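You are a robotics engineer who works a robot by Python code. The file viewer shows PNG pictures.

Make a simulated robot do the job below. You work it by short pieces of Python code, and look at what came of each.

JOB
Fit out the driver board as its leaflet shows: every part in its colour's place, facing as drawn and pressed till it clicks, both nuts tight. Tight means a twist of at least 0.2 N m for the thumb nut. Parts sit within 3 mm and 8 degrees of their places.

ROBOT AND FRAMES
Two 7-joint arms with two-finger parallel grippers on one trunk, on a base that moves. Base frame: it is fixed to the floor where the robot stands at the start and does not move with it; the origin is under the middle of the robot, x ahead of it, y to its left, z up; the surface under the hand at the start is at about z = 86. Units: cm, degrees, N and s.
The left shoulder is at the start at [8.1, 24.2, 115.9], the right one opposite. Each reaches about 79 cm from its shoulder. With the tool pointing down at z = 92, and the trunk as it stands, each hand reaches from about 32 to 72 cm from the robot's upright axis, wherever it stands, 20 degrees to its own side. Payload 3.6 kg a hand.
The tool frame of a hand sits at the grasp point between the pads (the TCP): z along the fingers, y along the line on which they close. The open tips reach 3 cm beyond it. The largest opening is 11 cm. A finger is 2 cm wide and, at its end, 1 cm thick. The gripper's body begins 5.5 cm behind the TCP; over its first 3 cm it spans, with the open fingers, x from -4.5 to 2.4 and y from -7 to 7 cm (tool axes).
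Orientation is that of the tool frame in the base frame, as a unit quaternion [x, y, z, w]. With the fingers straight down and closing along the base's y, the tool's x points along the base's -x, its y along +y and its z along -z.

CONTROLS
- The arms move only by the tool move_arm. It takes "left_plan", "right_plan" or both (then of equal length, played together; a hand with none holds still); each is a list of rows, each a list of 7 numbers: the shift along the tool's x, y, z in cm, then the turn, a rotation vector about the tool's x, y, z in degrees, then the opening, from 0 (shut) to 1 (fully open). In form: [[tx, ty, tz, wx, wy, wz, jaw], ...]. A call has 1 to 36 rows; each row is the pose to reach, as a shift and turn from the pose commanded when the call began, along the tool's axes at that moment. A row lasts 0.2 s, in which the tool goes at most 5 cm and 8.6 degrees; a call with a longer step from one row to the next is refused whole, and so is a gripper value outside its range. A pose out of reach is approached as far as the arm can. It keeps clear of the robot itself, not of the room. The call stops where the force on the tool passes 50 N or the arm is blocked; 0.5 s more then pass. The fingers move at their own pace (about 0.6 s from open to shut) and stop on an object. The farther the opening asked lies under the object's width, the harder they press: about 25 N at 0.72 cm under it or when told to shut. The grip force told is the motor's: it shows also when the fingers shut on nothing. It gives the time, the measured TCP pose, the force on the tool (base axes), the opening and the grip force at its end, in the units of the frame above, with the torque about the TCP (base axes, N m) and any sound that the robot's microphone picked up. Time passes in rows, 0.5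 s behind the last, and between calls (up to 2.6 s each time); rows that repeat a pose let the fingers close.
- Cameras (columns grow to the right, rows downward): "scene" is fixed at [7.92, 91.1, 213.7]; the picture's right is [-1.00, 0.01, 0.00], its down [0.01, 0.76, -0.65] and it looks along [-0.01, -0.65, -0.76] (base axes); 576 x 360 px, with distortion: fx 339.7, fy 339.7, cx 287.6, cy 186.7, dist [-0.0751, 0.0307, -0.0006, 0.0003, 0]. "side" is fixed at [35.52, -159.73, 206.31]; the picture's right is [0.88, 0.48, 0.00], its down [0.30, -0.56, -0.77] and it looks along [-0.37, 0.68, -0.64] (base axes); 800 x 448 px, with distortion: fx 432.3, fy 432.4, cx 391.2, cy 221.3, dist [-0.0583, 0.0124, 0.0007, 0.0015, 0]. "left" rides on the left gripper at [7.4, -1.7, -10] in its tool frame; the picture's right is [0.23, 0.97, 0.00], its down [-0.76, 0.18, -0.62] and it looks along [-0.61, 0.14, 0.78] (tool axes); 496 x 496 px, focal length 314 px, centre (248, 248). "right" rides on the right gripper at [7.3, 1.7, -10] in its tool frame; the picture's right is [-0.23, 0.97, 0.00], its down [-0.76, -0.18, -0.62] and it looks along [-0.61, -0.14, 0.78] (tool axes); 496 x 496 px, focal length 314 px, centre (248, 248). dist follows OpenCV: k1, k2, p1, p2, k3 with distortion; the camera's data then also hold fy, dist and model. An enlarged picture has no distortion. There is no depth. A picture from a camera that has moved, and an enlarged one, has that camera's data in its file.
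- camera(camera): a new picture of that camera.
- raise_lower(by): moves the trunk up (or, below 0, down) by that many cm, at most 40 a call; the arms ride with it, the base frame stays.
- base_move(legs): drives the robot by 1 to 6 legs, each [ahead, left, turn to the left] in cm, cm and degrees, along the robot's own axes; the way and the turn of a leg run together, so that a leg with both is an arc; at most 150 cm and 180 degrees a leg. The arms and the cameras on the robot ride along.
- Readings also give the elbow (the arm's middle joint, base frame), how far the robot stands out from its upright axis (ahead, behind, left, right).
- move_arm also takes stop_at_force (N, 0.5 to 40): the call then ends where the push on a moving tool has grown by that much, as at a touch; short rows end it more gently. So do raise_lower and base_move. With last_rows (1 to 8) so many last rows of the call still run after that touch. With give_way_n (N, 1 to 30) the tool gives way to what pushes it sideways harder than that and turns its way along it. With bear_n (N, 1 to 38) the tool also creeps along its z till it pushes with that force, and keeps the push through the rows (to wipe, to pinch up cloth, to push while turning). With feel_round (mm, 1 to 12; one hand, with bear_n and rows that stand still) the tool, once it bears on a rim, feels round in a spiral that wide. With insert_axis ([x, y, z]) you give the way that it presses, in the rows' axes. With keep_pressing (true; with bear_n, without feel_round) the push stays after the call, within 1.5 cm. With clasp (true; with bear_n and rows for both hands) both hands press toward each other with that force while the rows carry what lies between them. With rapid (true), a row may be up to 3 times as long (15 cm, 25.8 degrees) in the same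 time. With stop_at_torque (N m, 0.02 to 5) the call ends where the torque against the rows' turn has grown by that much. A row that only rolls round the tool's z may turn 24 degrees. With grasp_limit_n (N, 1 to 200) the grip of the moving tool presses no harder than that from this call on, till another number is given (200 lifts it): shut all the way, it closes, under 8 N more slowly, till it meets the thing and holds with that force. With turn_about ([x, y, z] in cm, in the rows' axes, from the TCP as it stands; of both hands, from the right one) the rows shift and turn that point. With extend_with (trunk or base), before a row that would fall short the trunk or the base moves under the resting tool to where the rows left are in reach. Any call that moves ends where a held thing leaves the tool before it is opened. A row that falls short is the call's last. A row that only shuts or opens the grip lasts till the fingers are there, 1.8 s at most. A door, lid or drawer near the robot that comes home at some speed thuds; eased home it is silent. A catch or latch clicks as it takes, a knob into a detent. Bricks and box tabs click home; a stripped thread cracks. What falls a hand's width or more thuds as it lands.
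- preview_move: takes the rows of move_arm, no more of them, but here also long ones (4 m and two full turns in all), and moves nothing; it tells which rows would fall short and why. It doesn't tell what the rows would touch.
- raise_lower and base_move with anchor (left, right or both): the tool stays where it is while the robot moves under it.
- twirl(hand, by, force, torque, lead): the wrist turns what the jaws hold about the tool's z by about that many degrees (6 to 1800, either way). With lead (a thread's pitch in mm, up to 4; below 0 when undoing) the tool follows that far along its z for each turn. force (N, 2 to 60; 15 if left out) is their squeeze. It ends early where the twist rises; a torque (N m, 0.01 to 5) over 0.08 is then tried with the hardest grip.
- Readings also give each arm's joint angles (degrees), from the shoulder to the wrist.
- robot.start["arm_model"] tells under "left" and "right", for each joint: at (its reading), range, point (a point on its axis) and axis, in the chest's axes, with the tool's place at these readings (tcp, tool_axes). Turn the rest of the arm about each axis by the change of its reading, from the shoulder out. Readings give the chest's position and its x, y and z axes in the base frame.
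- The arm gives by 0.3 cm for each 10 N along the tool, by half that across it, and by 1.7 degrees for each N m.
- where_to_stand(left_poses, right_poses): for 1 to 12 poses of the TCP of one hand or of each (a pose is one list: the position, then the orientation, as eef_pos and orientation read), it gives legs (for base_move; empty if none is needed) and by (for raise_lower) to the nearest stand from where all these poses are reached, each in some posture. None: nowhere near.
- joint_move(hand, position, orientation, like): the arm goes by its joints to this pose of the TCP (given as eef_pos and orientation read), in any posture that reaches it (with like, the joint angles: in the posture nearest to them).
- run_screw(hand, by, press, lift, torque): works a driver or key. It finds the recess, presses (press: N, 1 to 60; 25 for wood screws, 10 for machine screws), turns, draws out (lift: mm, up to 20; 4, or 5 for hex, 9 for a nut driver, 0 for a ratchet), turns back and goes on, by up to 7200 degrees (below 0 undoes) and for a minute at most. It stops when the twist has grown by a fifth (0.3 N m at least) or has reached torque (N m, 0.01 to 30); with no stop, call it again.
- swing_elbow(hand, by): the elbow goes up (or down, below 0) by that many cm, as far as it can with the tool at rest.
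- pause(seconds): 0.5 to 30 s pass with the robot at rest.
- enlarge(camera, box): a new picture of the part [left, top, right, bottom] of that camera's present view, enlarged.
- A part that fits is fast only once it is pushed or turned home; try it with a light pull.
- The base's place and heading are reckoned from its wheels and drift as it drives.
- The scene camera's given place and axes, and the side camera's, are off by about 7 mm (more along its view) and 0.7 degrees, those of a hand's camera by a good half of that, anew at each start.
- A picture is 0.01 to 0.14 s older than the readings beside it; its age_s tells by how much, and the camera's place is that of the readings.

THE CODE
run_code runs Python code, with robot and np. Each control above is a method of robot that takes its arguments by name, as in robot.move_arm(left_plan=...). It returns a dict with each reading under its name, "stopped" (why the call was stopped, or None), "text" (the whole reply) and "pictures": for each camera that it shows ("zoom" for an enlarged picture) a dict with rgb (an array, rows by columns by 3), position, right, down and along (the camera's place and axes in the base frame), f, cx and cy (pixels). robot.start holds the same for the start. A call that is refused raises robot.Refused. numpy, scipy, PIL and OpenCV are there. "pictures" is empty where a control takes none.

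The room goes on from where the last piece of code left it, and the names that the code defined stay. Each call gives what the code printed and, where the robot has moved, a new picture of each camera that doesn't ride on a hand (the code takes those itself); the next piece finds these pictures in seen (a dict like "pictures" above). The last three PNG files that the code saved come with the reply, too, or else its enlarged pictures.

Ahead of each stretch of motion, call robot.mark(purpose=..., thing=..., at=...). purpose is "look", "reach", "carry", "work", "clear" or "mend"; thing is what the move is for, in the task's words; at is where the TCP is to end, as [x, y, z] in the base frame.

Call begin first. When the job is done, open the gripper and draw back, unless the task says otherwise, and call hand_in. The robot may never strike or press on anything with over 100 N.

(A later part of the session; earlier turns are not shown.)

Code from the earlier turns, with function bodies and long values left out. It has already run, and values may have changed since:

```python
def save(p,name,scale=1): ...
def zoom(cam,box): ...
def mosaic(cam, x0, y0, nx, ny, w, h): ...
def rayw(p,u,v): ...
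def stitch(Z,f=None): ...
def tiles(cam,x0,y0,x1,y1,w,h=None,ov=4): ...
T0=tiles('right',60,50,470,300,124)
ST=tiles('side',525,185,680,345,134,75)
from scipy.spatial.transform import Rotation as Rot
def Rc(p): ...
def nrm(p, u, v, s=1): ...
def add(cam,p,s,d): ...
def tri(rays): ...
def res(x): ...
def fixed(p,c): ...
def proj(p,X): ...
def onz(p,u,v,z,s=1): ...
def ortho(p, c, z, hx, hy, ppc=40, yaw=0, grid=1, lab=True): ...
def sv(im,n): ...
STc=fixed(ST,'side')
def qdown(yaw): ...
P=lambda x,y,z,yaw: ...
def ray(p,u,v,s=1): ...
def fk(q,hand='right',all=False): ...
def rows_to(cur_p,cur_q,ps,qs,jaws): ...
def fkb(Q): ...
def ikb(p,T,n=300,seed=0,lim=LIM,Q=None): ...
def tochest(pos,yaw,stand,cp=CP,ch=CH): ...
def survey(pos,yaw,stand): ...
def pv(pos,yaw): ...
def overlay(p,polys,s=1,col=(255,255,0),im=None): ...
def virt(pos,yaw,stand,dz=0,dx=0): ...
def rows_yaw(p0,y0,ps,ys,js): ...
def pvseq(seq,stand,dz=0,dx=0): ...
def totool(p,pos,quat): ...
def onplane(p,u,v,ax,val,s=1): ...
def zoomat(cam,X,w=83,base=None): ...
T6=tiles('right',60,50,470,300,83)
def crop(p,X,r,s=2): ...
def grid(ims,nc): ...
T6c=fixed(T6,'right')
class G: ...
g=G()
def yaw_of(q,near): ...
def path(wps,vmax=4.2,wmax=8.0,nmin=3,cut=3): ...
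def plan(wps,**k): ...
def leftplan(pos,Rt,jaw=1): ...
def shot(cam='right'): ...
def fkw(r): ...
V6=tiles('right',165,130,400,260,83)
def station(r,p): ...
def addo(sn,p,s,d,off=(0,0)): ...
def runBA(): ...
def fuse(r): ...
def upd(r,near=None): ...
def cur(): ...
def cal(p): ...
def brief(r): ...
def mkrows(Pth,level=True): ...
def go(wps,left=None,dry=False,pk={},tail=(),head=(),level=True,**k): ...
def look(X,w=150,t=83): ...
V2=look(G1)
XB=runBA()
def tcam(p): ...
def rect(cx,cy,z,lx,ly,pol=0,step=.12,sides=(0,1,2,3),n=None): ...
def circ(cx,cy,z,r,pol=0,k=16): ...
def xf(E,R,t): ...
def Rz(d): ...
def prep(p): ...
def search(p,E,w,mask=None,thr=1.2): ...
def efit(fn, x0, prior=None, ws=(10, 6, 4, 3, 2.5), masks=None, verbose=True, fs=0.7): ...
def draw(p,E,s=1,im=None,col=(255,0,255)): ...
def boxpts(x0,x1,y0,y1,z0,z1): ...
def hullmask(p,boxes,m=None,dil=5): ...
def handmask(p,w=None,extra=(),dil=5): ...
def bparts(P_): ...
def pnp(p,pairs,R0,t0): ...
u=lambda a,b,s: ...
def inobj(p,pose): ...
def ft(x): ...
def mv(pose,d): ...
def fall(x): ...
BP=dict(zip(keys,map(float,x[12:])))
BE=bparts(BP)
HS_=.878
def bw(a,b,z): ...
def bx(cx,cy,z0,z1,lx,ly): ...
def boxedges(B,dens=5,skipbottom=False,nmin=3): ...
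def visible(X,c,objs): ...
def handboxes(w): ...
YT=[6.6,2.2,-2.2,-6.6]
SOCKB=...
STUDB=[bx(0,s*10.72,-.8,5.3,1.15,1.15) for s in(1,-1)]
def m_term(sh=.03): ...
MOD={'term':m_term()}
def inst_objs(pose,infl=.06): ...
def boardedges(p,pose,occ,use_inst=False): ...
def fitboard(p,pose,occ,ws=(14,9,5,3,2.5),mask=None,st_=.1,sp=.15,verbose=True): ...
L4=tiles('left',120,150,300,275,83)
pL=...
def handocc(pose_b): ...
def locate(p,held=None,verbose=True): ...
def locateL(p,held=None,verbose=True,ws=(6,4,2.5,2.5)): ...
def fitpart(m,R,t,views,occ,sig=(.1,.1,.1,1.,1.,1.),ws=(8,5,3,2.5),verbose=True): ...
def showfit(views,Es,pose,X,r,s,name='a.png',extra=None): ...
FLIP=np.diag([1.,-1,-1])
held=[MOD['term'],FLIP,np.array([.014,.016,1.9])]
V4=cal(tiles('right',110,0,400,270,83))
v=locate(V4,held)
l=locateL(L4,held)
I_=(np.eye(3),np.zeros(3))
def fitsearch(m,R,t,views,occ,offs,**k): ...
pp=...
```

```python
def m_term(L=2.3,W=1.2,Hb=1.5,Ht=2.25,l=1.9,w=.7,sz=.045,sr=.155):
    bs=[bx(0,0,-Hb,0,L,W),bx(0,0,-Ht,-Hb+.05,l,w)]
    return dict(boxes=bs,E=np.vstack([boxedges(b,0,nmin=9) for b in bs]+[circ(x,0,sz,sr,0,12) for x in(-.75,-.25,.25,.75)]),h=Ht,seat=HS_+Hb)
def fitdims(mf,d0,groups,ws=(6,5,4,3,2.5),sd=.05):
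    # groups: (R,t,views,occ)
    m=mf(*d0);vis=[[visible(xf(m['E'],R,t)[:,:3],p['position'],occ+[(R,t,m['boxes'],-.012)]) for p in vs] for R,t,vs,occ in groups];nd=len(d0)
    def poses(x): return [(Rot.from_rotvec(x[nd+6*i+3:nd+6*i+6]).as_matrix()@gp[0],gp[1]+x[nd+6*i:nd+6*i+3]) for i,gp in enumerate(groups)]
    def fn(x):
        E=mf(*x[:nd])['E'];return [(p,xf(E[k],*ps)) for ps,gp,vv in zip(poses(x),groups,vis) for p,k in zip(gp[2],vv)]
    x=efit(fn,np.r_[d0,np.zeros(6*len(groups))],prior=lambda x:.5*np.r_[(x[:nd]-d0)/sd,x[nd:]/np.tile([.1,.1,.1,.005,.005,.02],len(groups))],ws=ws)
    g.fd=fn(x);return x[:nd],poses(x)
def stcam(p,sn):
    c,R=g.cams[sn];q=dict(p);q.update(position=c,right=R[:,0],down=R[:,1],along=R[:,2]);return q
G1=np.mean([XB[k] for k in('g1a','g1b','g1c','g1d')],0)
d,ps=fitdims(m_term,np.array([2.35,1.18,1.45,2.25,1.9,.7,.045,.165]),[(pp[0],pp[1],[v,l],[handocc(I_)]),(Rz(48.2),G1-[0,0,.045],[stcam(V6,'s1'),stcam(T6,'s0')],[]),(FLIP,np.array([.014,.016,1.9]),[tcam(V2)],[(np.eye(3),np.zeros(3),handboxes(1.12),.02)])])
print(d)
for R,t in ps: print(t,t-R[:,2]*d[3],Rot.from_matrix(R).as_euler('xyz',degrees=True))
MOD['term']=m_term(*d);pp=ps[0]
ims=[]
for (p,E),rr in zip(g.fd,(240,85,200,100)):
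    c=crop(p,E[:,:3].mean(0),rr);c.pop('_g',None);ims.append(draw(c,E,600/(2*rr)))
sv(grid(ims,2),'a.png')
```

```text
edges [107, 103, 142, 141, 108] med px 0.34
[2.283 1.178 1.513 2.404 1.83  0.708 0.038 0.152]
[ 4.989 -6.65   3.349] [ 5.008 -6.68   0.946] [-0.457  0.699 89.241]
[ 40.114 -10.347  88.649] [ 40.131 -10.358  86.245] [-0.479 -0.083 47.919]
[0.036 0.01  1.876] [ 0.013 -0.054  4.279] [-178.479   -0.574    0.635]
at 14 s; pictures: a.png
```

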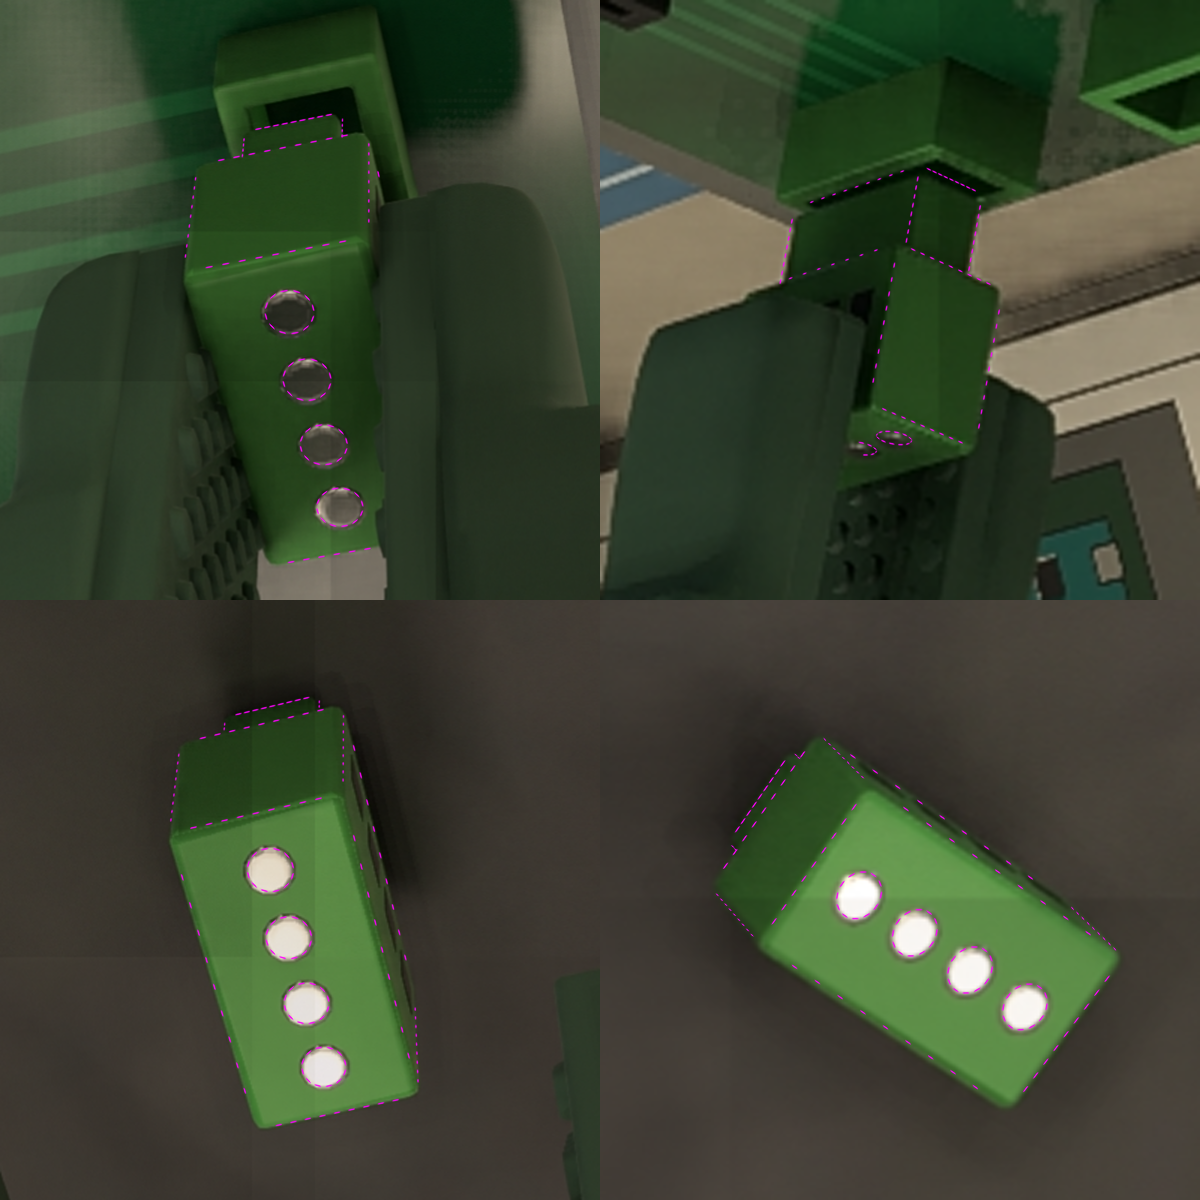

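```python
def rel(steps,**k):
    # steps: (da,db,dz in board axes, dyaw, jaw), each from the call's start
    rows=[list(map(float,np.r_[g.R.T@(g.B[0]@np.array(s[:3])),0,0,-s[3],s[4]])) for s in steps]
    p0=g.p.copy();r=robot.move_arm(right_plan=rows,**k);g.jaw=steps[-1][4];upd(r);brief(r);print('  moved',(g.B[0].T@(g.p-p0)).round(2));return r
def measure(held,offs=([0,0,0],),sock=None,show=True,sig=(.1,.1,.2,1,1,1),useL=True,rr=(260,90)):
    V=cal(tiles('right',110,0,400,270,83));v=locate(V,held);views=[v]
    if useL: views.append(locateL(tiles('left',120,150,300,275,83),held))
    m=held[0];pp=fitsearch(m,g.Tb[0]@held[1],g.Tb[1]+g.Tb[0]@held[2],views,[handocc(I_)]+inst_objs(I_)+[(np.eye(3),np.zeros(3),STUDB+SOCKB,0)],np.array(offs,float),sig=sig)
    g.pp=pp;g.views=views;g.bot=pp[1]-pp[0][:,2]*m['h'];g.eul=Rot.from_matrix(pp[0]).as_euler('xyz',degrees=True)
    held[1]=g.Tb[0].T@pp[0];held[2]=g.Tb[0].T@(pp[1]-g.Tb[1])
    print('top',pp[1],'bottom',g.bot,'rot',g.eul,'in hand',held[2],'TCP',g.Tb[1])
    if show: showfit(views,g.Es,pp,pp[1]-[0,0,m['h']*.6],rr,600,extra=BE[sock] if sock else None)
held=[MOD['term'],g.Tb[0].T@pp[0],g.Tb[0].T@(pp[1]-g.Tb[1])]
robot.mark(purpose='work',thing='first green terminal block',at=list(g.p+[.1,.06,-1]))
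c=(.1,.07)
r=rel([(*c,.08,.6,0),(*c,.05,.6,0)]+[(*c,-z,.6,0) for z in np.arange(.15,1.21,.15)],stop_at_force=6)
measure(held,[[0,0,z] for z in(0,.2,.4)],'T3')
```

```text
t 15.9 pos [68.17 18.97 93.  ] yaw -97.44 tilt [0.06 0.06] F [-0.6, -0.1, 1.9] M [-0.04, 0.0, 0.0] w 1.05 grip 24.7 j [91, 35, -84, 86, -133, 110, -56] elb z 112.3 stop stopped in row 8 (right hand): the force on the tool changed by as much as was asked; the commanded pose now lies on the row's line, as far along as the tool got ["stopped in row 8 (right hand): the force on the tool changed by as much as was asked; the commanded pose now lies on the row's line, as far along as the tool got"]
  moved [ 0.09  0.09 -0.32]
 board fit (312, 0.383504848690994) shift [-0.039  0.076  0.071] rot [ 0.204 -0.051 -0.044]
 board fit (1067, 0.3409061048792804) shift [0.008 0.019 0.017] rot [ 0.012 -0.005 -0.001]
 part fit inliers 0.74 (174, 0.4444306686210726)
top [ 5.124 -6.537  3.08 ] bottom [ 5.141 -6.572  0.676] rot [-0.415  0.822 90.151] in hand [ 0.037 -0.001  2.218] TCP [ 5.124 -6.568  5.298]
at 16 s; pictures: scene, side, a.png
```

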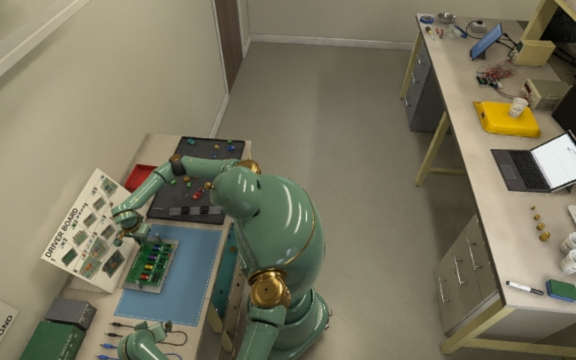

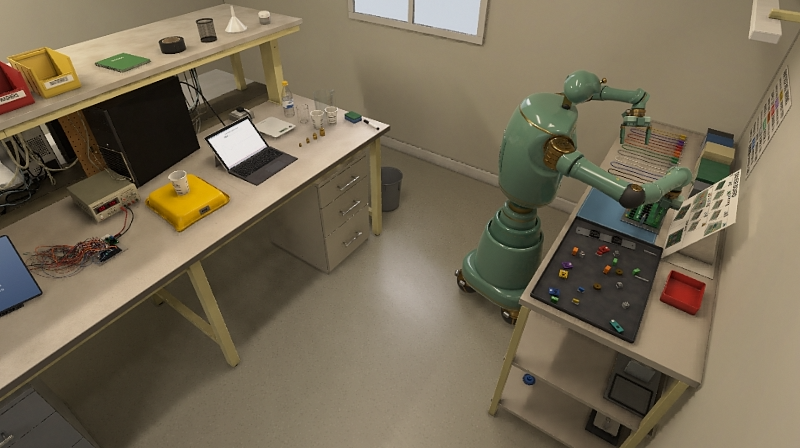

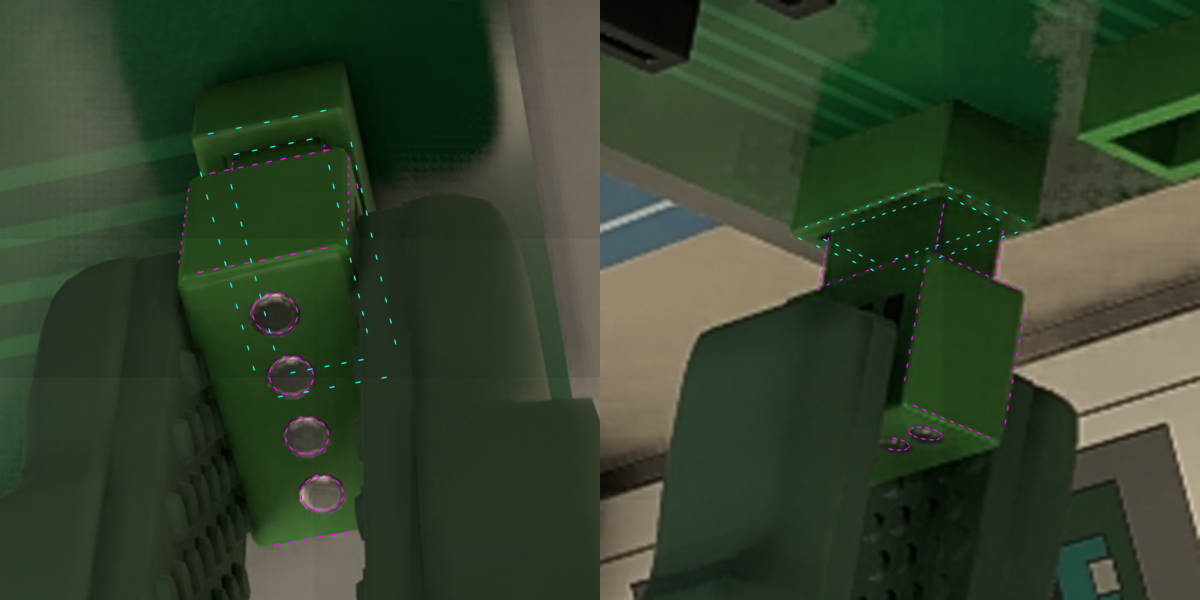

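```python
r=rel([(0,0,0,0,0)]*3,bear_n=20)
measure(held,[[0,0,z] for z in(0,.2,.4)],'T3')
```

```text
t 16.8 pos [68.21 18.93 92.36] yaw -97.44 tilt [0.11 0.19] F [-1.8, -5.8, 11.3] M [-0.04, 0.08, -0.02] w 1.05 grip 25.3 j [90, 35, -84, 86, -133, 109, -55] elb z 111.68 stop None ['heard: snap']
  moved [ 0.04 -0.04 -0.64]
 board fit (292, 0.3680345230370503) shift [0.027 0.081 0.054] rot [0.113 0.046 0.023]
 board fit (1050, 0.31859933037281596) shift [ 0.067  0.061 -0.085] rot [-0.053  0.061  0.031]
 part fit inliers 0.79 (152, 0.4106759571135643)
top [ 5.096 -6.601  2.444] bottom [ 5.092 -6.634  0.04 ] rot [ 0.109  0.783 89.667] in hand [ 0.03  -0.005  2.226] TCP [ 5.096 -6.635  4.671]
at 17 s; pictures: scene, side, a.png
```

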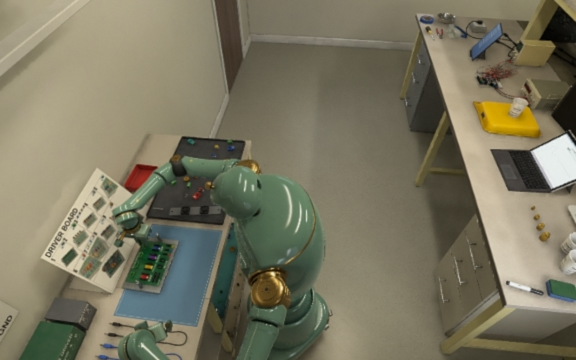

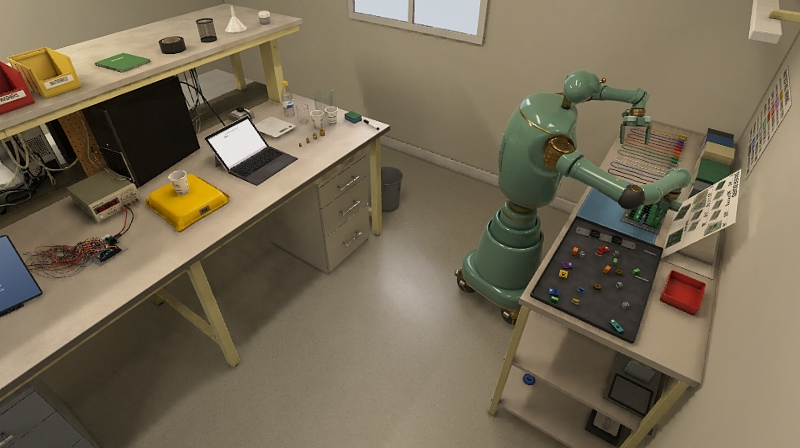

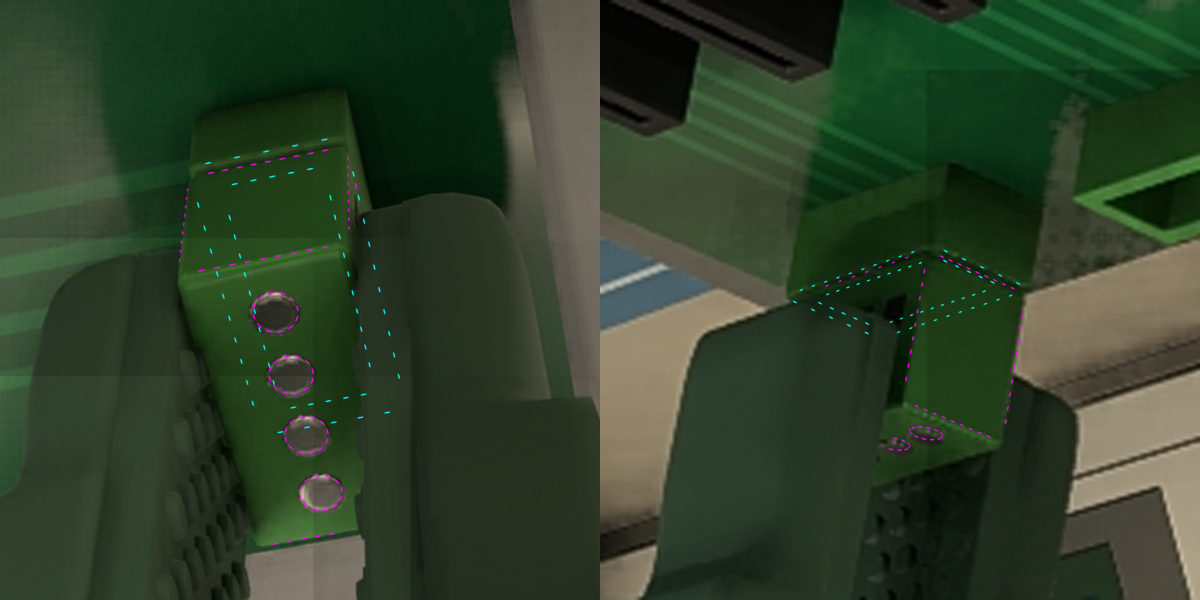

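```python
g.inst.append((MOD['term'],Rz(90),np.array([5.1,-6.6,2.43])))
g.B=(Rz(-7.94),np.array([64.05,26.2,87.72]))
T6s=stcam(T6,'s0');ZT=86.25
def fittray(m,xy,yaw,p,ztop,occ=[],ws=(10,6,4,2.5),sz=.03,offs=([0,0,0],),sxy=.3):
    R,t=fitsearch(m,Rz(yaw),np.r_[xy,ztop],[p],occ,np.array(offs,float),sig=(sxy,sxy,sz,.1,.1,4),ws=ws)
    y=np.degrees(np.arctan2(R[1,0],R[0,0]));y+=360*np.round((yaw-y)/360);return t,y,R
def via87(xy,z):  # a point read from the first top-down map, taken to its true height
    uv=proj(T6c,np.r_[xy,87]);return onz(T6s,uv[0],uv[1],z)[:2]
TR={}
for k,xy,yaw in (('G2',(56.5,-14.65),88),('G3',(64.65,-16.45),50),('G4',(39.3,-45.6),0)):
    t,y,R=fittray(MOD['term'],via87(xy,88.65),yaw,T6s,88.65);TR[k]=(t,y);print(k,t,y)
g.off=np.array([-.26,-.22,.1])
def toover(name,t,yaw,jaw,hz=5.2,openw=2.0,mid=None,lift=7.5):
    p=g.p.copy();tgt=np.r_[t[:2],t[2]+3+hz-3+0]+[0,0,0]
    tgt=np.r_[t[:2],t[2]+hz]
    robot.mark(purpose='clear',thing=name[0],at=list(map(float,p+[0,0,2])))
    r=robot.move_arm(right_plan=[[0,0,0,0,0,0,openw/11]]);g.jaw=openw/11;upd(r);p=g.p.copy()
    robot.mark(purpose='reach',thing=name[1],at=list(map(float,tgt)))
    zc=max(98.5,p[2]+4)
    w=[((p[0],p[1],zc),g.yaw,g.jaw)]+[(m_,g.yaw+(yaw-g.yaw)*.45,jaw/11) for m_ in([mid] if mid is not None else [])]+[((tgt[0],tgt[1],max(97.5,tgt[2]+2)),yaw,jaw/11),(tgt,yaw,jaw/11)]
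    return go(w)
t,y=TR['G2'];r=toover(('first green terminal block','second green terminal block'),t+g.off,y-180,2.4)
def sight(m,t,y,offs=([0,0,0],[.2,0,0],[-.2,0,0],[0,.2,0],[0,-.2,0]),sz=.1,rr=230,w=150):
    V=look(t,w);occ=[(g.R,g.p,handboxes(g.r['right_width']),.05)]
    t2,y2,R=fittray(m,t[:2],y,V,t[2],occ,offs=offs,sz=sz,ws=(14,8,4,2.5));g.V=V
    print('seen at',t2,'yaw %.2f'%y2,'diff',t2-t);showfit([V],g.Es,(R,t2),t2-[0,0,m['h']/2],(rr,),500,'b.png');return t2,y2
t,y=sight(MOD['term'],t+g.off,y)
```

```text
part fit inliers 0.88 (151, 0.31049393647703555)
G2 [ 55.593 -14.729  88.651] 86.25682832624125
 part fit inliers 0.91 (156, 0.2853218061986912)
G3 [ 63.57  -16.452  88.642] 48.81967751600491
 part fit inliers 0.87 (155, 0.2977644188643648)
G4 [ 38.833 -45.145  88.668] -1.140333055117679
t 21.9 pos [ 55.29 -14.94  93.31] yaw -93.90 tilt [ 0.06 -0.02] F [0.2, -0.5, -0.6] M [-0.01, 0.0, 0.02] w 2.38 grip 0.0 j [90, 96, -88, 113, -123, 99, -87] elb z 116.15 stop None []
 part fit inliers 0.79 (143, 0.39651705169320883)
seen at [ 55.463 -14.87   88.684] yaw 85.96 diff [ 0.129  0.079 -0.067]
at 22 s; pictures: scene, side, b.png
```

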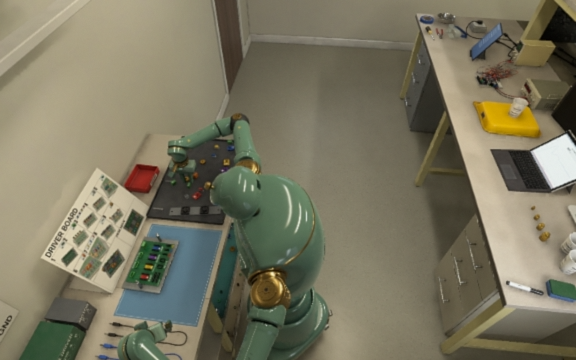

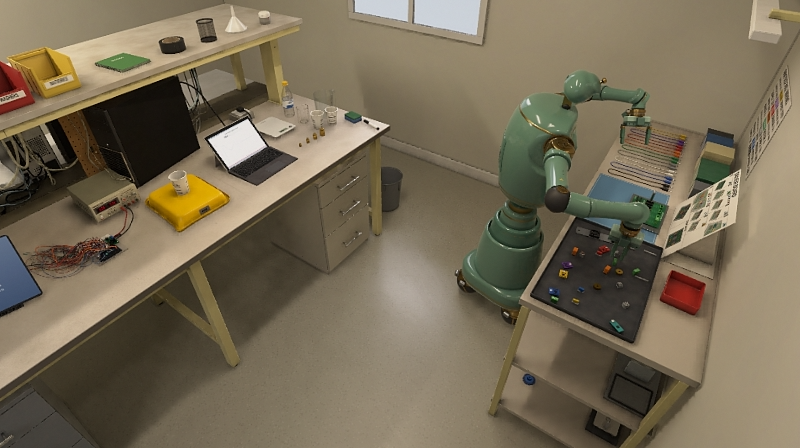

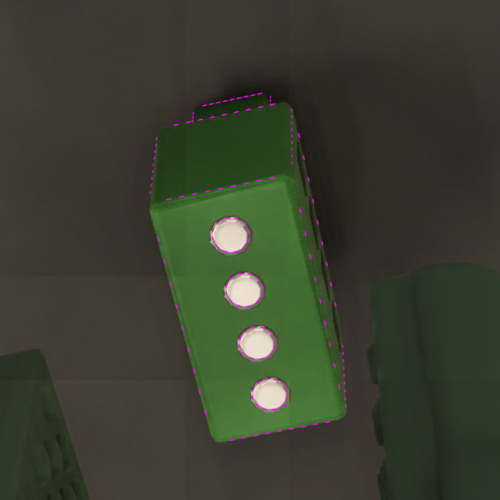

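```python
for e in g.log[-4:]: print(e['t'],e['right_eef_pos'],fkw(e).round(2),e['right_ft_force'],e['right_width'],e['chest position'],e['chest axes'][0])
print(g.log[-3]['text'][-600:])
```

```text
15.9 [68.11, 18.93, 92.97] [68.13 19.01 93.19] [-0.6, -0.1, 1.9] 1.05 [15.81, 27.62, 116.42] [0.9644, 0.2031, -0.1695]
16.8 [68.31, 18.97, 92.41] [68.09 18.9  92.39] [-1.8, -5.8, 11.3] 1.05 [15.71, 27.56, 116.31] [0.9646, 0.2029, -0.1682]
18.8 [68.33, 19.0, 92.41] [68.26 18.82 92.51] [-0.9, -0.3, -0.1] 2.01 [16.0, 27.5, 116.41] [0.9643, 0.2032, -0.1698]
21.9 [55.26, -14.94, 93.36] [ 55.28 -15.06  93.41] [0.2, -0.5, -0.6] 2.38 [15.99, 27.48, 116.41] [0.9643, 0.2031, -0.1697]
002, -0.001]
right_ft_force: [-1.8, -5.8, 11.3]
right_mean force: [-1.13, -3.98, 6.07]
right_moment: [-0.04, 0.08, -0.02]
right_width: 1.05
right_finger_force: 25.3
right_joint angles: [90.3, 34.9, -84.2, 85.7, -132.8, 109.0, -55.3]
right_elbow: [52.33, -5.29, 111.68]
right joints allow a turn about the tool's z of: [240.0, -120.0]
trunk travel left (down, up): [-27.7, 48.6]
robot x, y, heading: [10.13, 26.17, 11.5]
stands out: [62.0, 31.0, 58.6, 46.6]
chest position: [15.71, 27.56, 116.31]
chest axes: [[0.9646, 0.2029, -0.1682], [-0.2058, 0.9786, 0.0001], [0.1647, 0.0345, 0.9857]]
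heard: snap
at 22 s; pictures: none, as the robot has not moved
```

```python
def grab(name,m,t,pyaw,yaw,depth,jaw,xoff=0,**k):
    z=t[2]+3-depth;o=Rz(yaw)@np.array([xoff,0,0]);xy=t[:2]+o[:2]
    robot.mark(purpose='reach',thing=name,at=[float(xy[0]),float(xy[1]),float(z)])
    zm=max(t[2]+3.5,z+1)
    w=([((*xy,zm),yaw,jaw/11)] if g.p[2]>zm+.3 else [])+[((*xy,z),yaw,jaw/11)]
    r=go(w,pk=dict(vmax=1.6),tail=(jaw/11,0),**k)
    Rv=Rot.from_quat(qdown(yaw)).as_matrix()
    return [m,Rv.T@Rz(pyaw),Rv.T@(np.r_[t[:2],t[2]]-np.r_[xy,z])]
def carry(name,held,a,b,yaw,gap=.8,rim=HS_,mid=None,zc=99.):
    m=held[0];Rv=Rot.from_quat(qdown(yaw)).as_matrix();bot=held[2]+held[1]@np.array([0,0,-m['h']])
    tgt=bw(a,b,rim+gap)-Rv@bot;p=g.p.copy()
    robot.mark(purpose='carry',thing=name,at=list(map(float,tgt)))
    w=[((p[0],p[1],min(zc,p[2]+7)),g.yaw,0)]+[(m_,g.yaw+(yaw-g.yaw)*.5,0) for m_ in([mid] if mid is not None else [])]+[((tgt[0],tgt[1],max(zc,tgt[2]+3)),yaw,0),(tgt,yaw,0)]
    return go(w)
nm='second green terminal block'
held=grab(nm,MOD['term'],t,y,y-180,1.25,2.1)
Vg=look(g.p-[0,0,2]);pp=fitsearch(held[0],held[1],held[2],[tcam(Vg)],[(np.eye(3),np.zeros(3),handboxes(g.r['right_width']),.02)],np.array([[0,0,0.],[0,0,.2],[0,0,-.2]]));print('in hand',pp[1])
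r=carry(nm,held,5.1,-2.2,g.byaw-90,zc=100)
measure(held,[[0,0,z] for z in(0,-.2,-.4,.2)],'T2')
```

```text
t 23.8 pos [ 55.45 -14.85  90.44] yaw -93.98 tilt [-0.06  0.04] F [-0.4, 0.0, -0.3] M [-0.01, 0.0, 0.04] w 1.12 grip 25.4 j [87, 95, -91, 112, -122, 93, -84] elb z 116.1 stop None []
 part fit inliers 0.80 (107, 0.40191034484212695)
in hand [-0.109 -0.001  1.76 ]
t 27.2 pos [68.86 23.41 93.56] yaw -97.62 tilt [-0.09  0.22] F [0.1, 0.1, -0.6] M [0.0, 0.03, 0.01] w 1.11 grip 24.9 j [92, 27, -84, 80, -133, 111, -54] elb z 112.57 stop None []
 board fit (406, 0.4085965650756643) shift [ 0.082 -0.059  0.007] rot [ 0.122  0.154 -0.002]
 board fit (1035, 0.32157630433419) shift [-0.077 -0.091  0.068] rot [ 0.034 -0.055 -0.023]
 part fit inliers 0.70 (198, 0.6151738519665308)
top [ 5.049 -2.14   4.102] bottom [ 5.065 -2.151  1.698] rot [-0.381  0.278 90.06 ] in hand [-0.098 -0.002  1.748] TCP [ 5.049 -2.045  5.851]
at 27 s; pictures: scene, side, a.png
```

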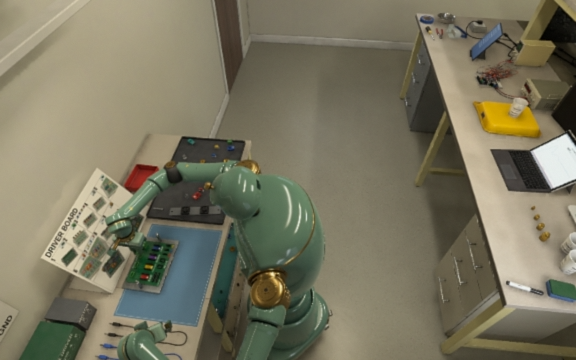

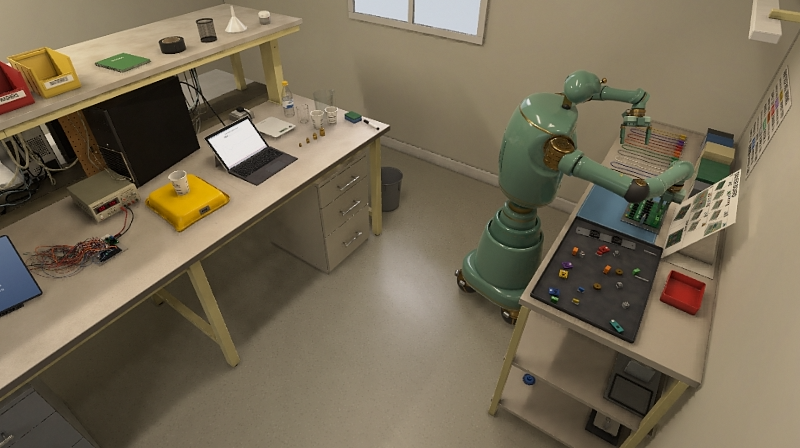

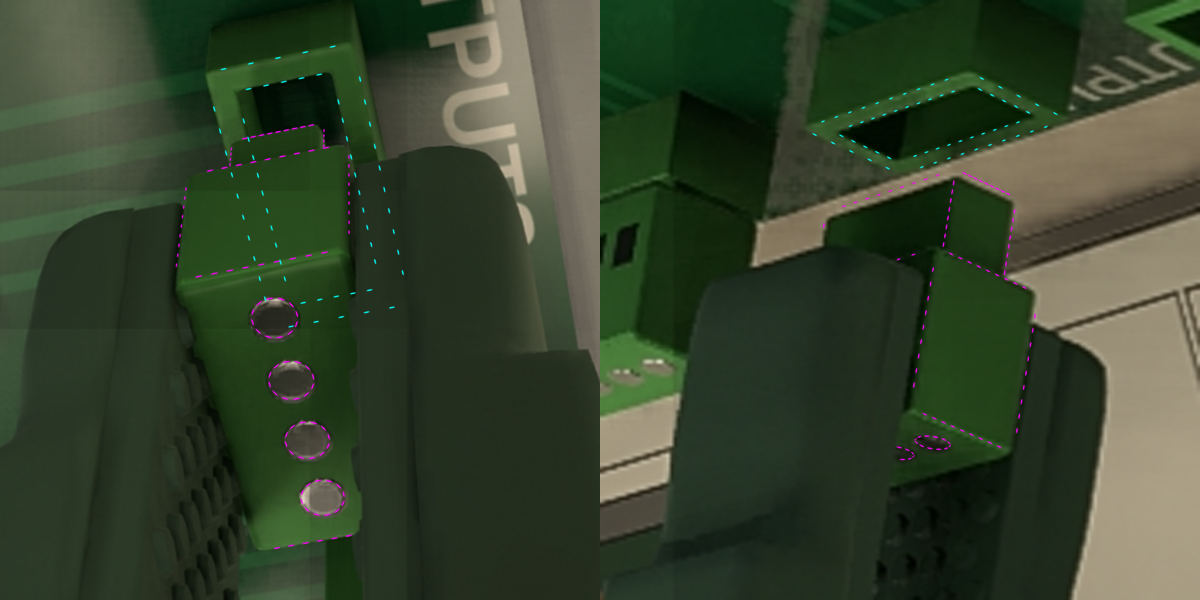

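```python
MOD['term']=m_term(2.283,1.178,1.513,2.33,1.89,.7,.038,.152)
def wrap(a,per=180): return (a+per/2)%per-per/2
def insert(name,held,a,b,pyaw,rim=HS_,enter=.2,F=20,per=180,bias=(0,0),nb=3):
    c=np.array([a,b])-(.65*g.bot[:2]+.35*g.pp[1][:2])+bias;dy=wrap(pyaw-g.eul[2],per);dz=g.bot[2]-rim
    # the turn is about the tool's axis, so allow for the part's offset from it
    o=(g.pp[1]-g.Tb[1]);c=c-((Rz(dy)@o)-o)[:2]
    print('correction',c,'turn %.2f'%dy,'gap %.2f'%dz)
    robot.mark(purpose='work',thing=name,at=list(map(float,g.p+g.B[0]@np.r_[c,-dz-rim])))
    zs=[min(.15,dz*.25),dz*.6,dz-.08 if dz>.3 else dz*.8,dz+enter*.5,dz+enter]
    r=rel([(*c,-z,dy,0) for z in zs],stop_at_force=6)
    if r['stopped'] or r['right_ft_force'][2]>4:
        measure(held,[[0,0,z] for z in(0,.2)],show=False)
        if g.bot[2]>rim-.05: print('NOT ENTERED');return r
    r=rel([(0,0,0,0,0)]*nb,bear_n=F);return r
held[0]=MOD['term'];g.bot=g.pp[1]-g.pp[0][:,2]*2.33
r=insert(nm,held,5.1,-2.2,90)
measure(held,[[0,0,z] for z in(0,.2,.4)],'T2')
```

```text
correction [ 0.041 -0.053] turn -0.06 gap 0.89
t 28.5 pos [68.82 23.3  92.65] yaw -97.64 tilt [-0.03  0.15] F [-0.1, 1.0, 1.3] M [0.0, 0.02, 0.02] w 1.11 grip 25.1 j [91, 27, -84, 79, -133, 110, -54] elb z 111.75 stop None []
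  moved [-0.03 -0.11 -0.92]
t 29.4 pos [68.83 23.37 91.96] yaw -97.67 tilt [0.15 0.2 ] F [1.9, 1.4, 11.7] M [-0.13, 0.02, -0.03] w 1.11 grip 24.9 j [90, 27, -84, 79, -133, 109, -54] elb z 111.51 stop None ['heard: snap']
  moved [ 0.    0.08 -0.69]
 board fit (308, 0.399645885216713) shift [ 0.025 -0.039  0.03 ] rot [ 0.122  0.058 -0.016]
 board fit (977, 0.3327111406990024) shift [ 0.063 -0.035 -0.048] rot [ 0.017  0.043 -0.018]
 part fit inliers 0.78 (144, 0.4649740634555881)
top [ 5.094 -2.209  2.448] bottom [ 5.098 -2.223  0.118] rot [-0.111  0.331 89.557] in hand [-0.116 -0.005  1.771] TCP [ 5.092 -2.097  4.219]
at 29 s; pictures: scene, side, a.png
```

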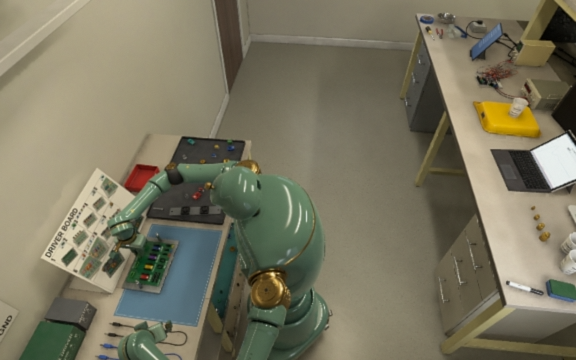

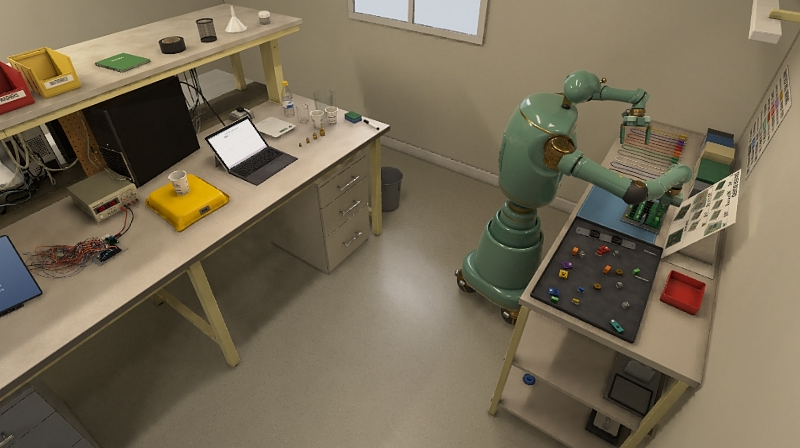

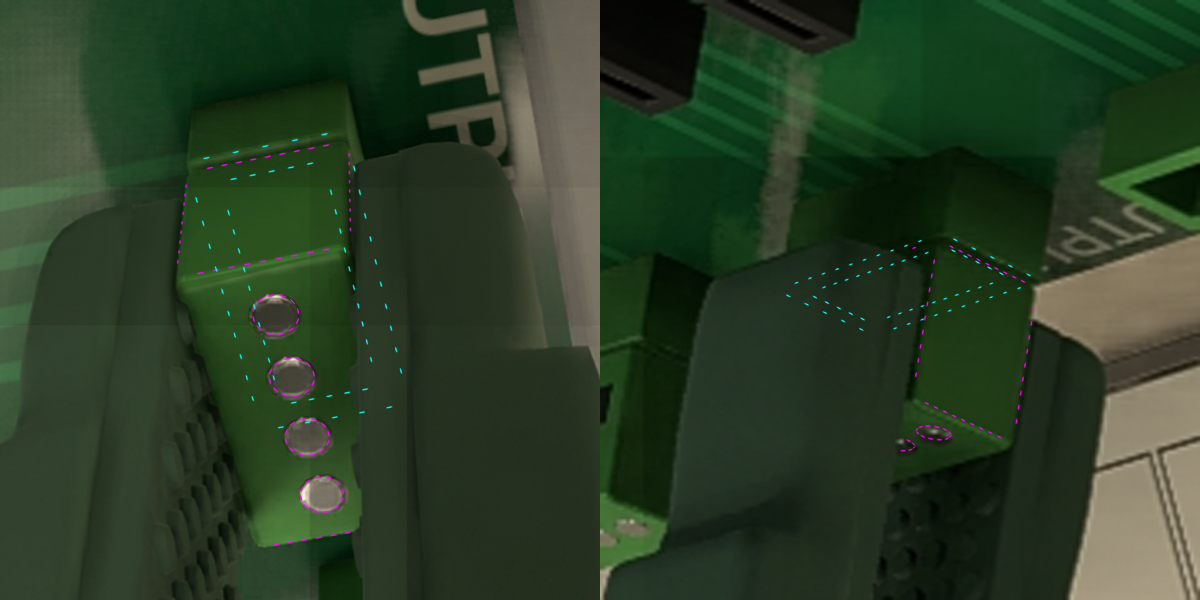

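```python
g.inst.append((MOD['term'],Rz(90),np.array([5.1,-2.2,2.44])))
g.B=(Rz(-7.94),np.array([64.08,26.18,87.73]));g.off=np.array([-.15,-.15,.04])
t,y=TR['G3'];r=toover((nm,'third green terminal block'),t+g.off,y-180,2.3,hz=5.6);nm='third green terminal block'
print(g.log[-2]['right_eef_pos'],g.log[-2]['right_ft_force'])
t,y=sight(MOD['term'],t+g.off,y,rr=400)
bar=tri([ray(T6s,*proj(T6c,[63.35,-18.05,87])),ray(stcam(ST,'side'),*proj(STc,[63.8,-19.0,87]))]);print('rib top',bar)
```

```text
t 34.7 pos [ 63.16 -16.64  93.68] yaw -131.32 tilt [0.   0.03] F [-0.9, -0.4, 0.8] M [0.03, 0.01, 0.04] w 2.21 grip 0.1 j [89, 84, -84, 93, -124, 103, -60] elb z 115.1 stop None []
[68.79, 23.24, 91.91] [0.4, 0.2, -0.2]
 part fit inliers 0.80 (143, 0.31275894479165267)
seen at [ 63.362 -16.592  88.672] yaw 48.87 diff [-0.058  0.009 -0.01 ]
rib top [ 63.64  -17.988  87.079]
at 35 s; pictures: scene, side, b.png
```

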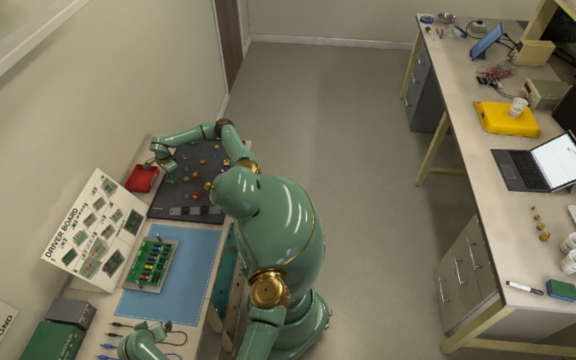

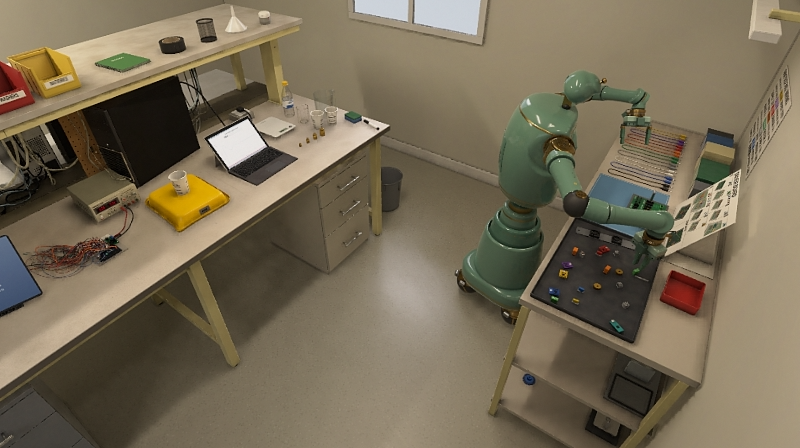

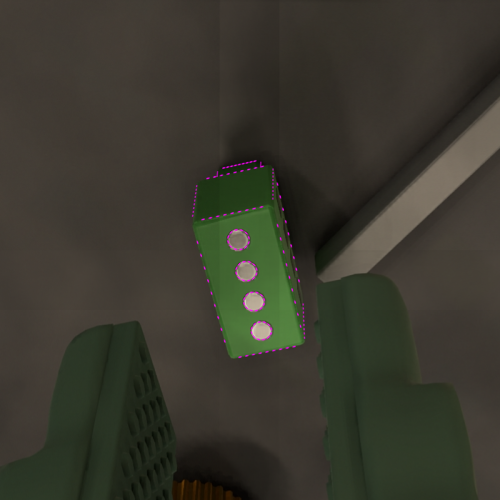

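```python
held=grab(nm,MOD['term'],t,y,y-180,1.18,2.0)
r=carry(nm,held,5.1,2.2,g.byaw-90,zc=100,gap=.7)
measure(held,[[0,0,z] for z in(0,-.2,-.4,.2)],'T1')
def sane(a,b,tol=.35): return np.linalg.norm(g.bot[:2]-[a,b])<tol and abs(g.eul[:2]).max()<2.5 and g.fitinfo[1]<.9
if sane(5.1,2.2):
    r=insert(nm,held,5.1,2.2,90);measure(held,[[0,0,z] for z in(0,.2,.4)],'T1')
```

```text
t 36.4 pos [ 63.41 -16.53  90.41] yaw -131.29 tilt [-0.12  0.04] F [-0.2, -0.1, 0.4] M [0.01, -0.03, -0.01] w 1.09 grip 25.1 j [84, 82, -85, 91, -121, 96, -57] elb z 114.61 stop None []
t 40.0 pos [69.32 27.56 93.52] yaw -97.84 tilt [-0.12 -0.05] F [-1.1, 0.0, 0.4] M [0.02, -0.02, -0.02] w 1.08 grip 25.0 j [93, 20, -85, 72, -133, 110, -54] elb z 112.73 stop None []
 board fit (384, 0.3607195732190329) shift [-0.02   0.007  0.018] rot [ 0.218  0.024 -0.037]
 board fit (964, 0.3328562744116095) shift [-0.062  0.027  0.046] rot [-0.023 -0.045 -0.003]
 part fit inliers 0.78 (198, 0.41997399757850906)
top [5.013 2.045 4.052] bottom [5.043 2.017 1.722] rot [-0.717  0.685 90.095] in hand [-0.05  -0.002  1.727] TCP [5.017 2.103 5.779]
correction [0.068 0.173] turn -0.10 gap 0.84
t 41.3 pos [69.52 27.68 92.54] yaw -97.86 tilt [-0.09 -0.02] F [-0.4, 0.5, 0.5] M [0.01, -0.02, -0.01] w 1.08 grip 25.3 j [92, 19, -85, 70, -133, 109, -54] elb z 112.23 stop None []
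  moved [ 0.18  0.15 -0.98]
t 42.3 pos [69.41 27.66 91.88] yaw -97.87 tilt [0.04 0.1 ] F [-0.4, 0.6, 13.1] M [-0.05, 0.12, -0.01] w 1.08 grip 24.9 j [91, 19, -85, 70, -133, 108, -54] elb z 111.94 stop None ['heard: snap']
  moved [-0.11 -0.04 -0.66]
 board fit (291, 0.38082703439309473) shift [-0.034 -0.038 -0.025] rot [ 0.226  0.007 -0.023]
 board fit (915, 0.34250734195128313) shift [ 0.101 -0.    -0.056] rot [-0.005  0.067 -0.019]
 part fit inliers 0.79 (136, 0.3126970444456755)
top [5.095 2.206 2.463] bottom [5.112 2.177 0.133] rot [-0.409  0.72  89.634] in hand [-0.049 -0.003  1.72 ] TCP [5.096 2.259 4.183]
at 42 s; pictures: scene, side, a.png
```

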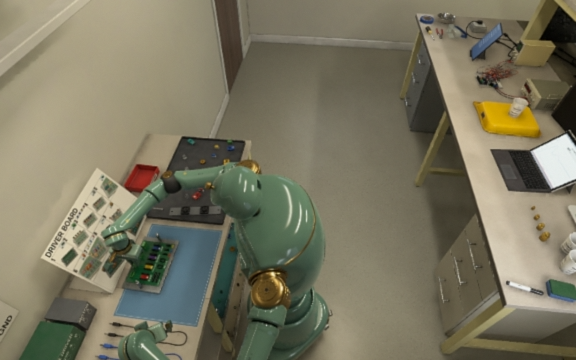

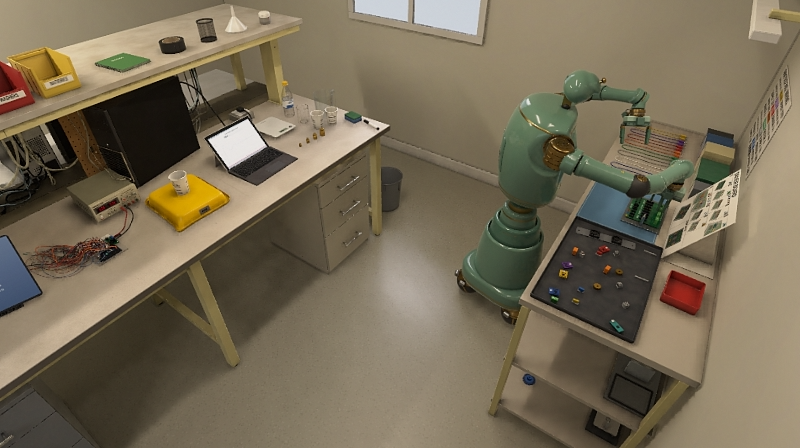

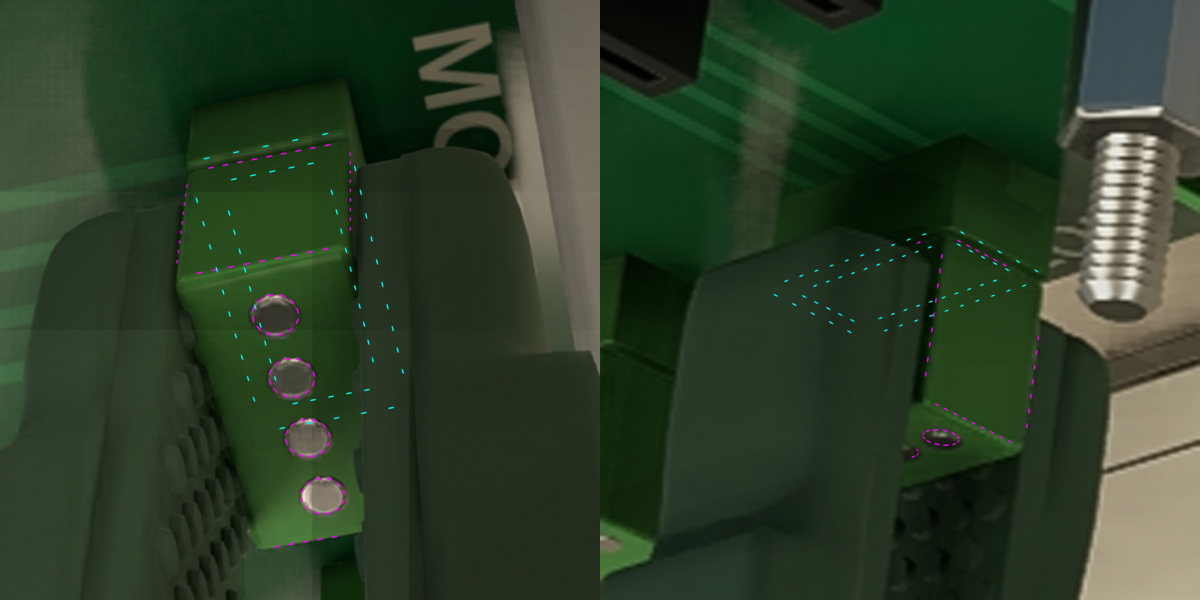

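```python
g.inst.append((MOD['term'],Rz(90),np.array([5.1,2.2,2.44])))
T0s=stcam(T0,'s0');STs=stcam(ST,'side')
for z_ in (87.2,87.6,88.0):
    print(z_,[onz(T0s,*a,z_).round(2) for a in ((3,195),(160,545),(338,945))],[onz(STs,*a,z_,1.5).round(2) for a in ((62,958),(500,1160),(960,1378))])
c1=crop(T0s,[38.8,-45.5,87.5],150);c2=crop(STs,[38.8,-45.5,87.5],130)
ims=[]
for c in (c1,c2):
    s_=600/c['rgb'].shape[0]
    ims.append(overlay(c,[[[x,-46.5+(x-39)*-.12,z_] for x in(35,43)] for z_ in (87.5,)],s_))
sv(grid(ims,2),'a.png')
```

```text
87.2 [array([ 31.31, -46.21,  87.2 ]), array([ 43.72, -47.6 ,  87.2 ]), array([ 65.39, -50.11,  87.2 ])] [array([ 31.04, -45.5 ,  87.2 ]), array([ 48.79, -47.58,  87.2 ]), array([ 65.6 , -49.82,  87.2 ])]
87.6 [array([ 31.26, -45.97,  87.6 ]), array([ 43.57, -47.35,  87.6 ]), array([ 65.04, -49.84,  87.6 ])] [array([ 31.05, -45.88,  87.6 ]), array([ 48.75, -47.96,  87.6 ]), array([ 65.5 , -50.19,  87.6 ])]
88.0 [array([ 31.22, -45.73,  88.  ]), array([ 43.41, -47.1 ,  88.  ]), array([ 64.68, -49.56,  88.  ])] [array([ 31.07, -46.27,  88.  ]), array([ 48.7 , -48.33,  88.  ]), array([ 65.4 , -50.56,  88.  ])]
at 42 s; pictures: a.png
```

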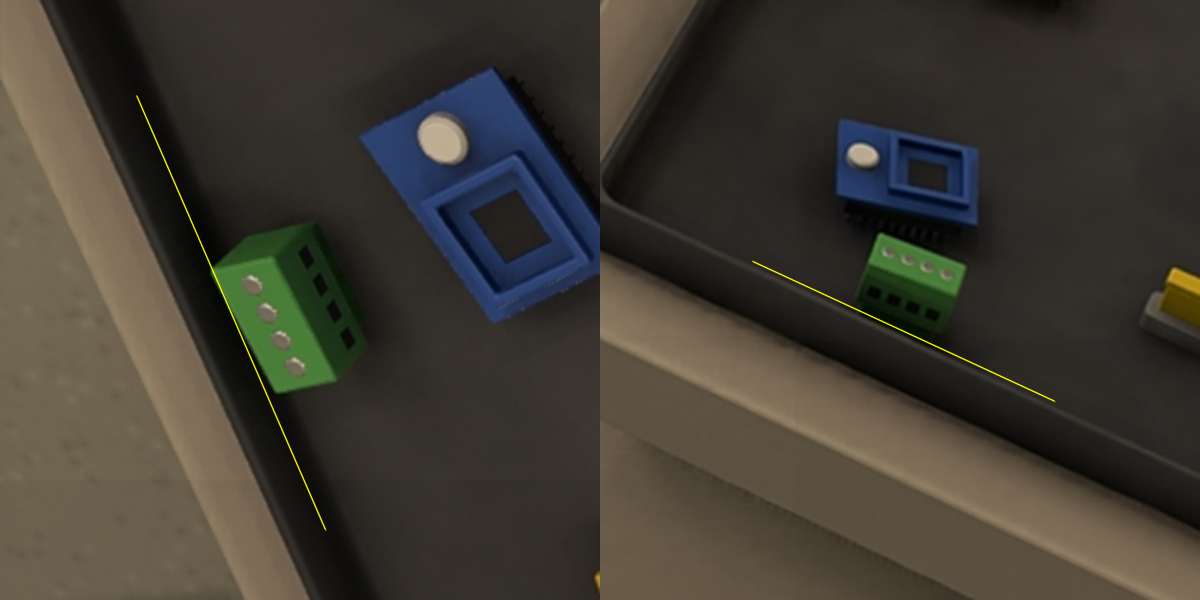

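```python
t,y=TR['G4'];t=t+g.off;r=toover((nm,'fourth green terminal block'),t+[0,.3,0],y-90,3.4,hz=5.7,mid=(56,-8,100));nm='fourth green terminal block'
t,y=sight(MOD['term'],t,y,rr=400)
```

```text
t 48.7 pos [ 38.75 -45.08  93.69] yaw -91.42 tilt [0.2  0.21] F [-0.2, 0.0, 0.3] M [0.0, 0.03, 0.01] w 3.39 grip 0.1 j [95, 118, -96, 72, -114, 97, -153] elb z 116.78 stop None []
 part fit inliers 0.68 (130, 0.37195823403176415)
seen at [ 38.694 -45.234  88.692] yaw -1.39 diff [ 0.011  0.062 -0.017]
at 49 s; pictures: scene, side, b.png
```

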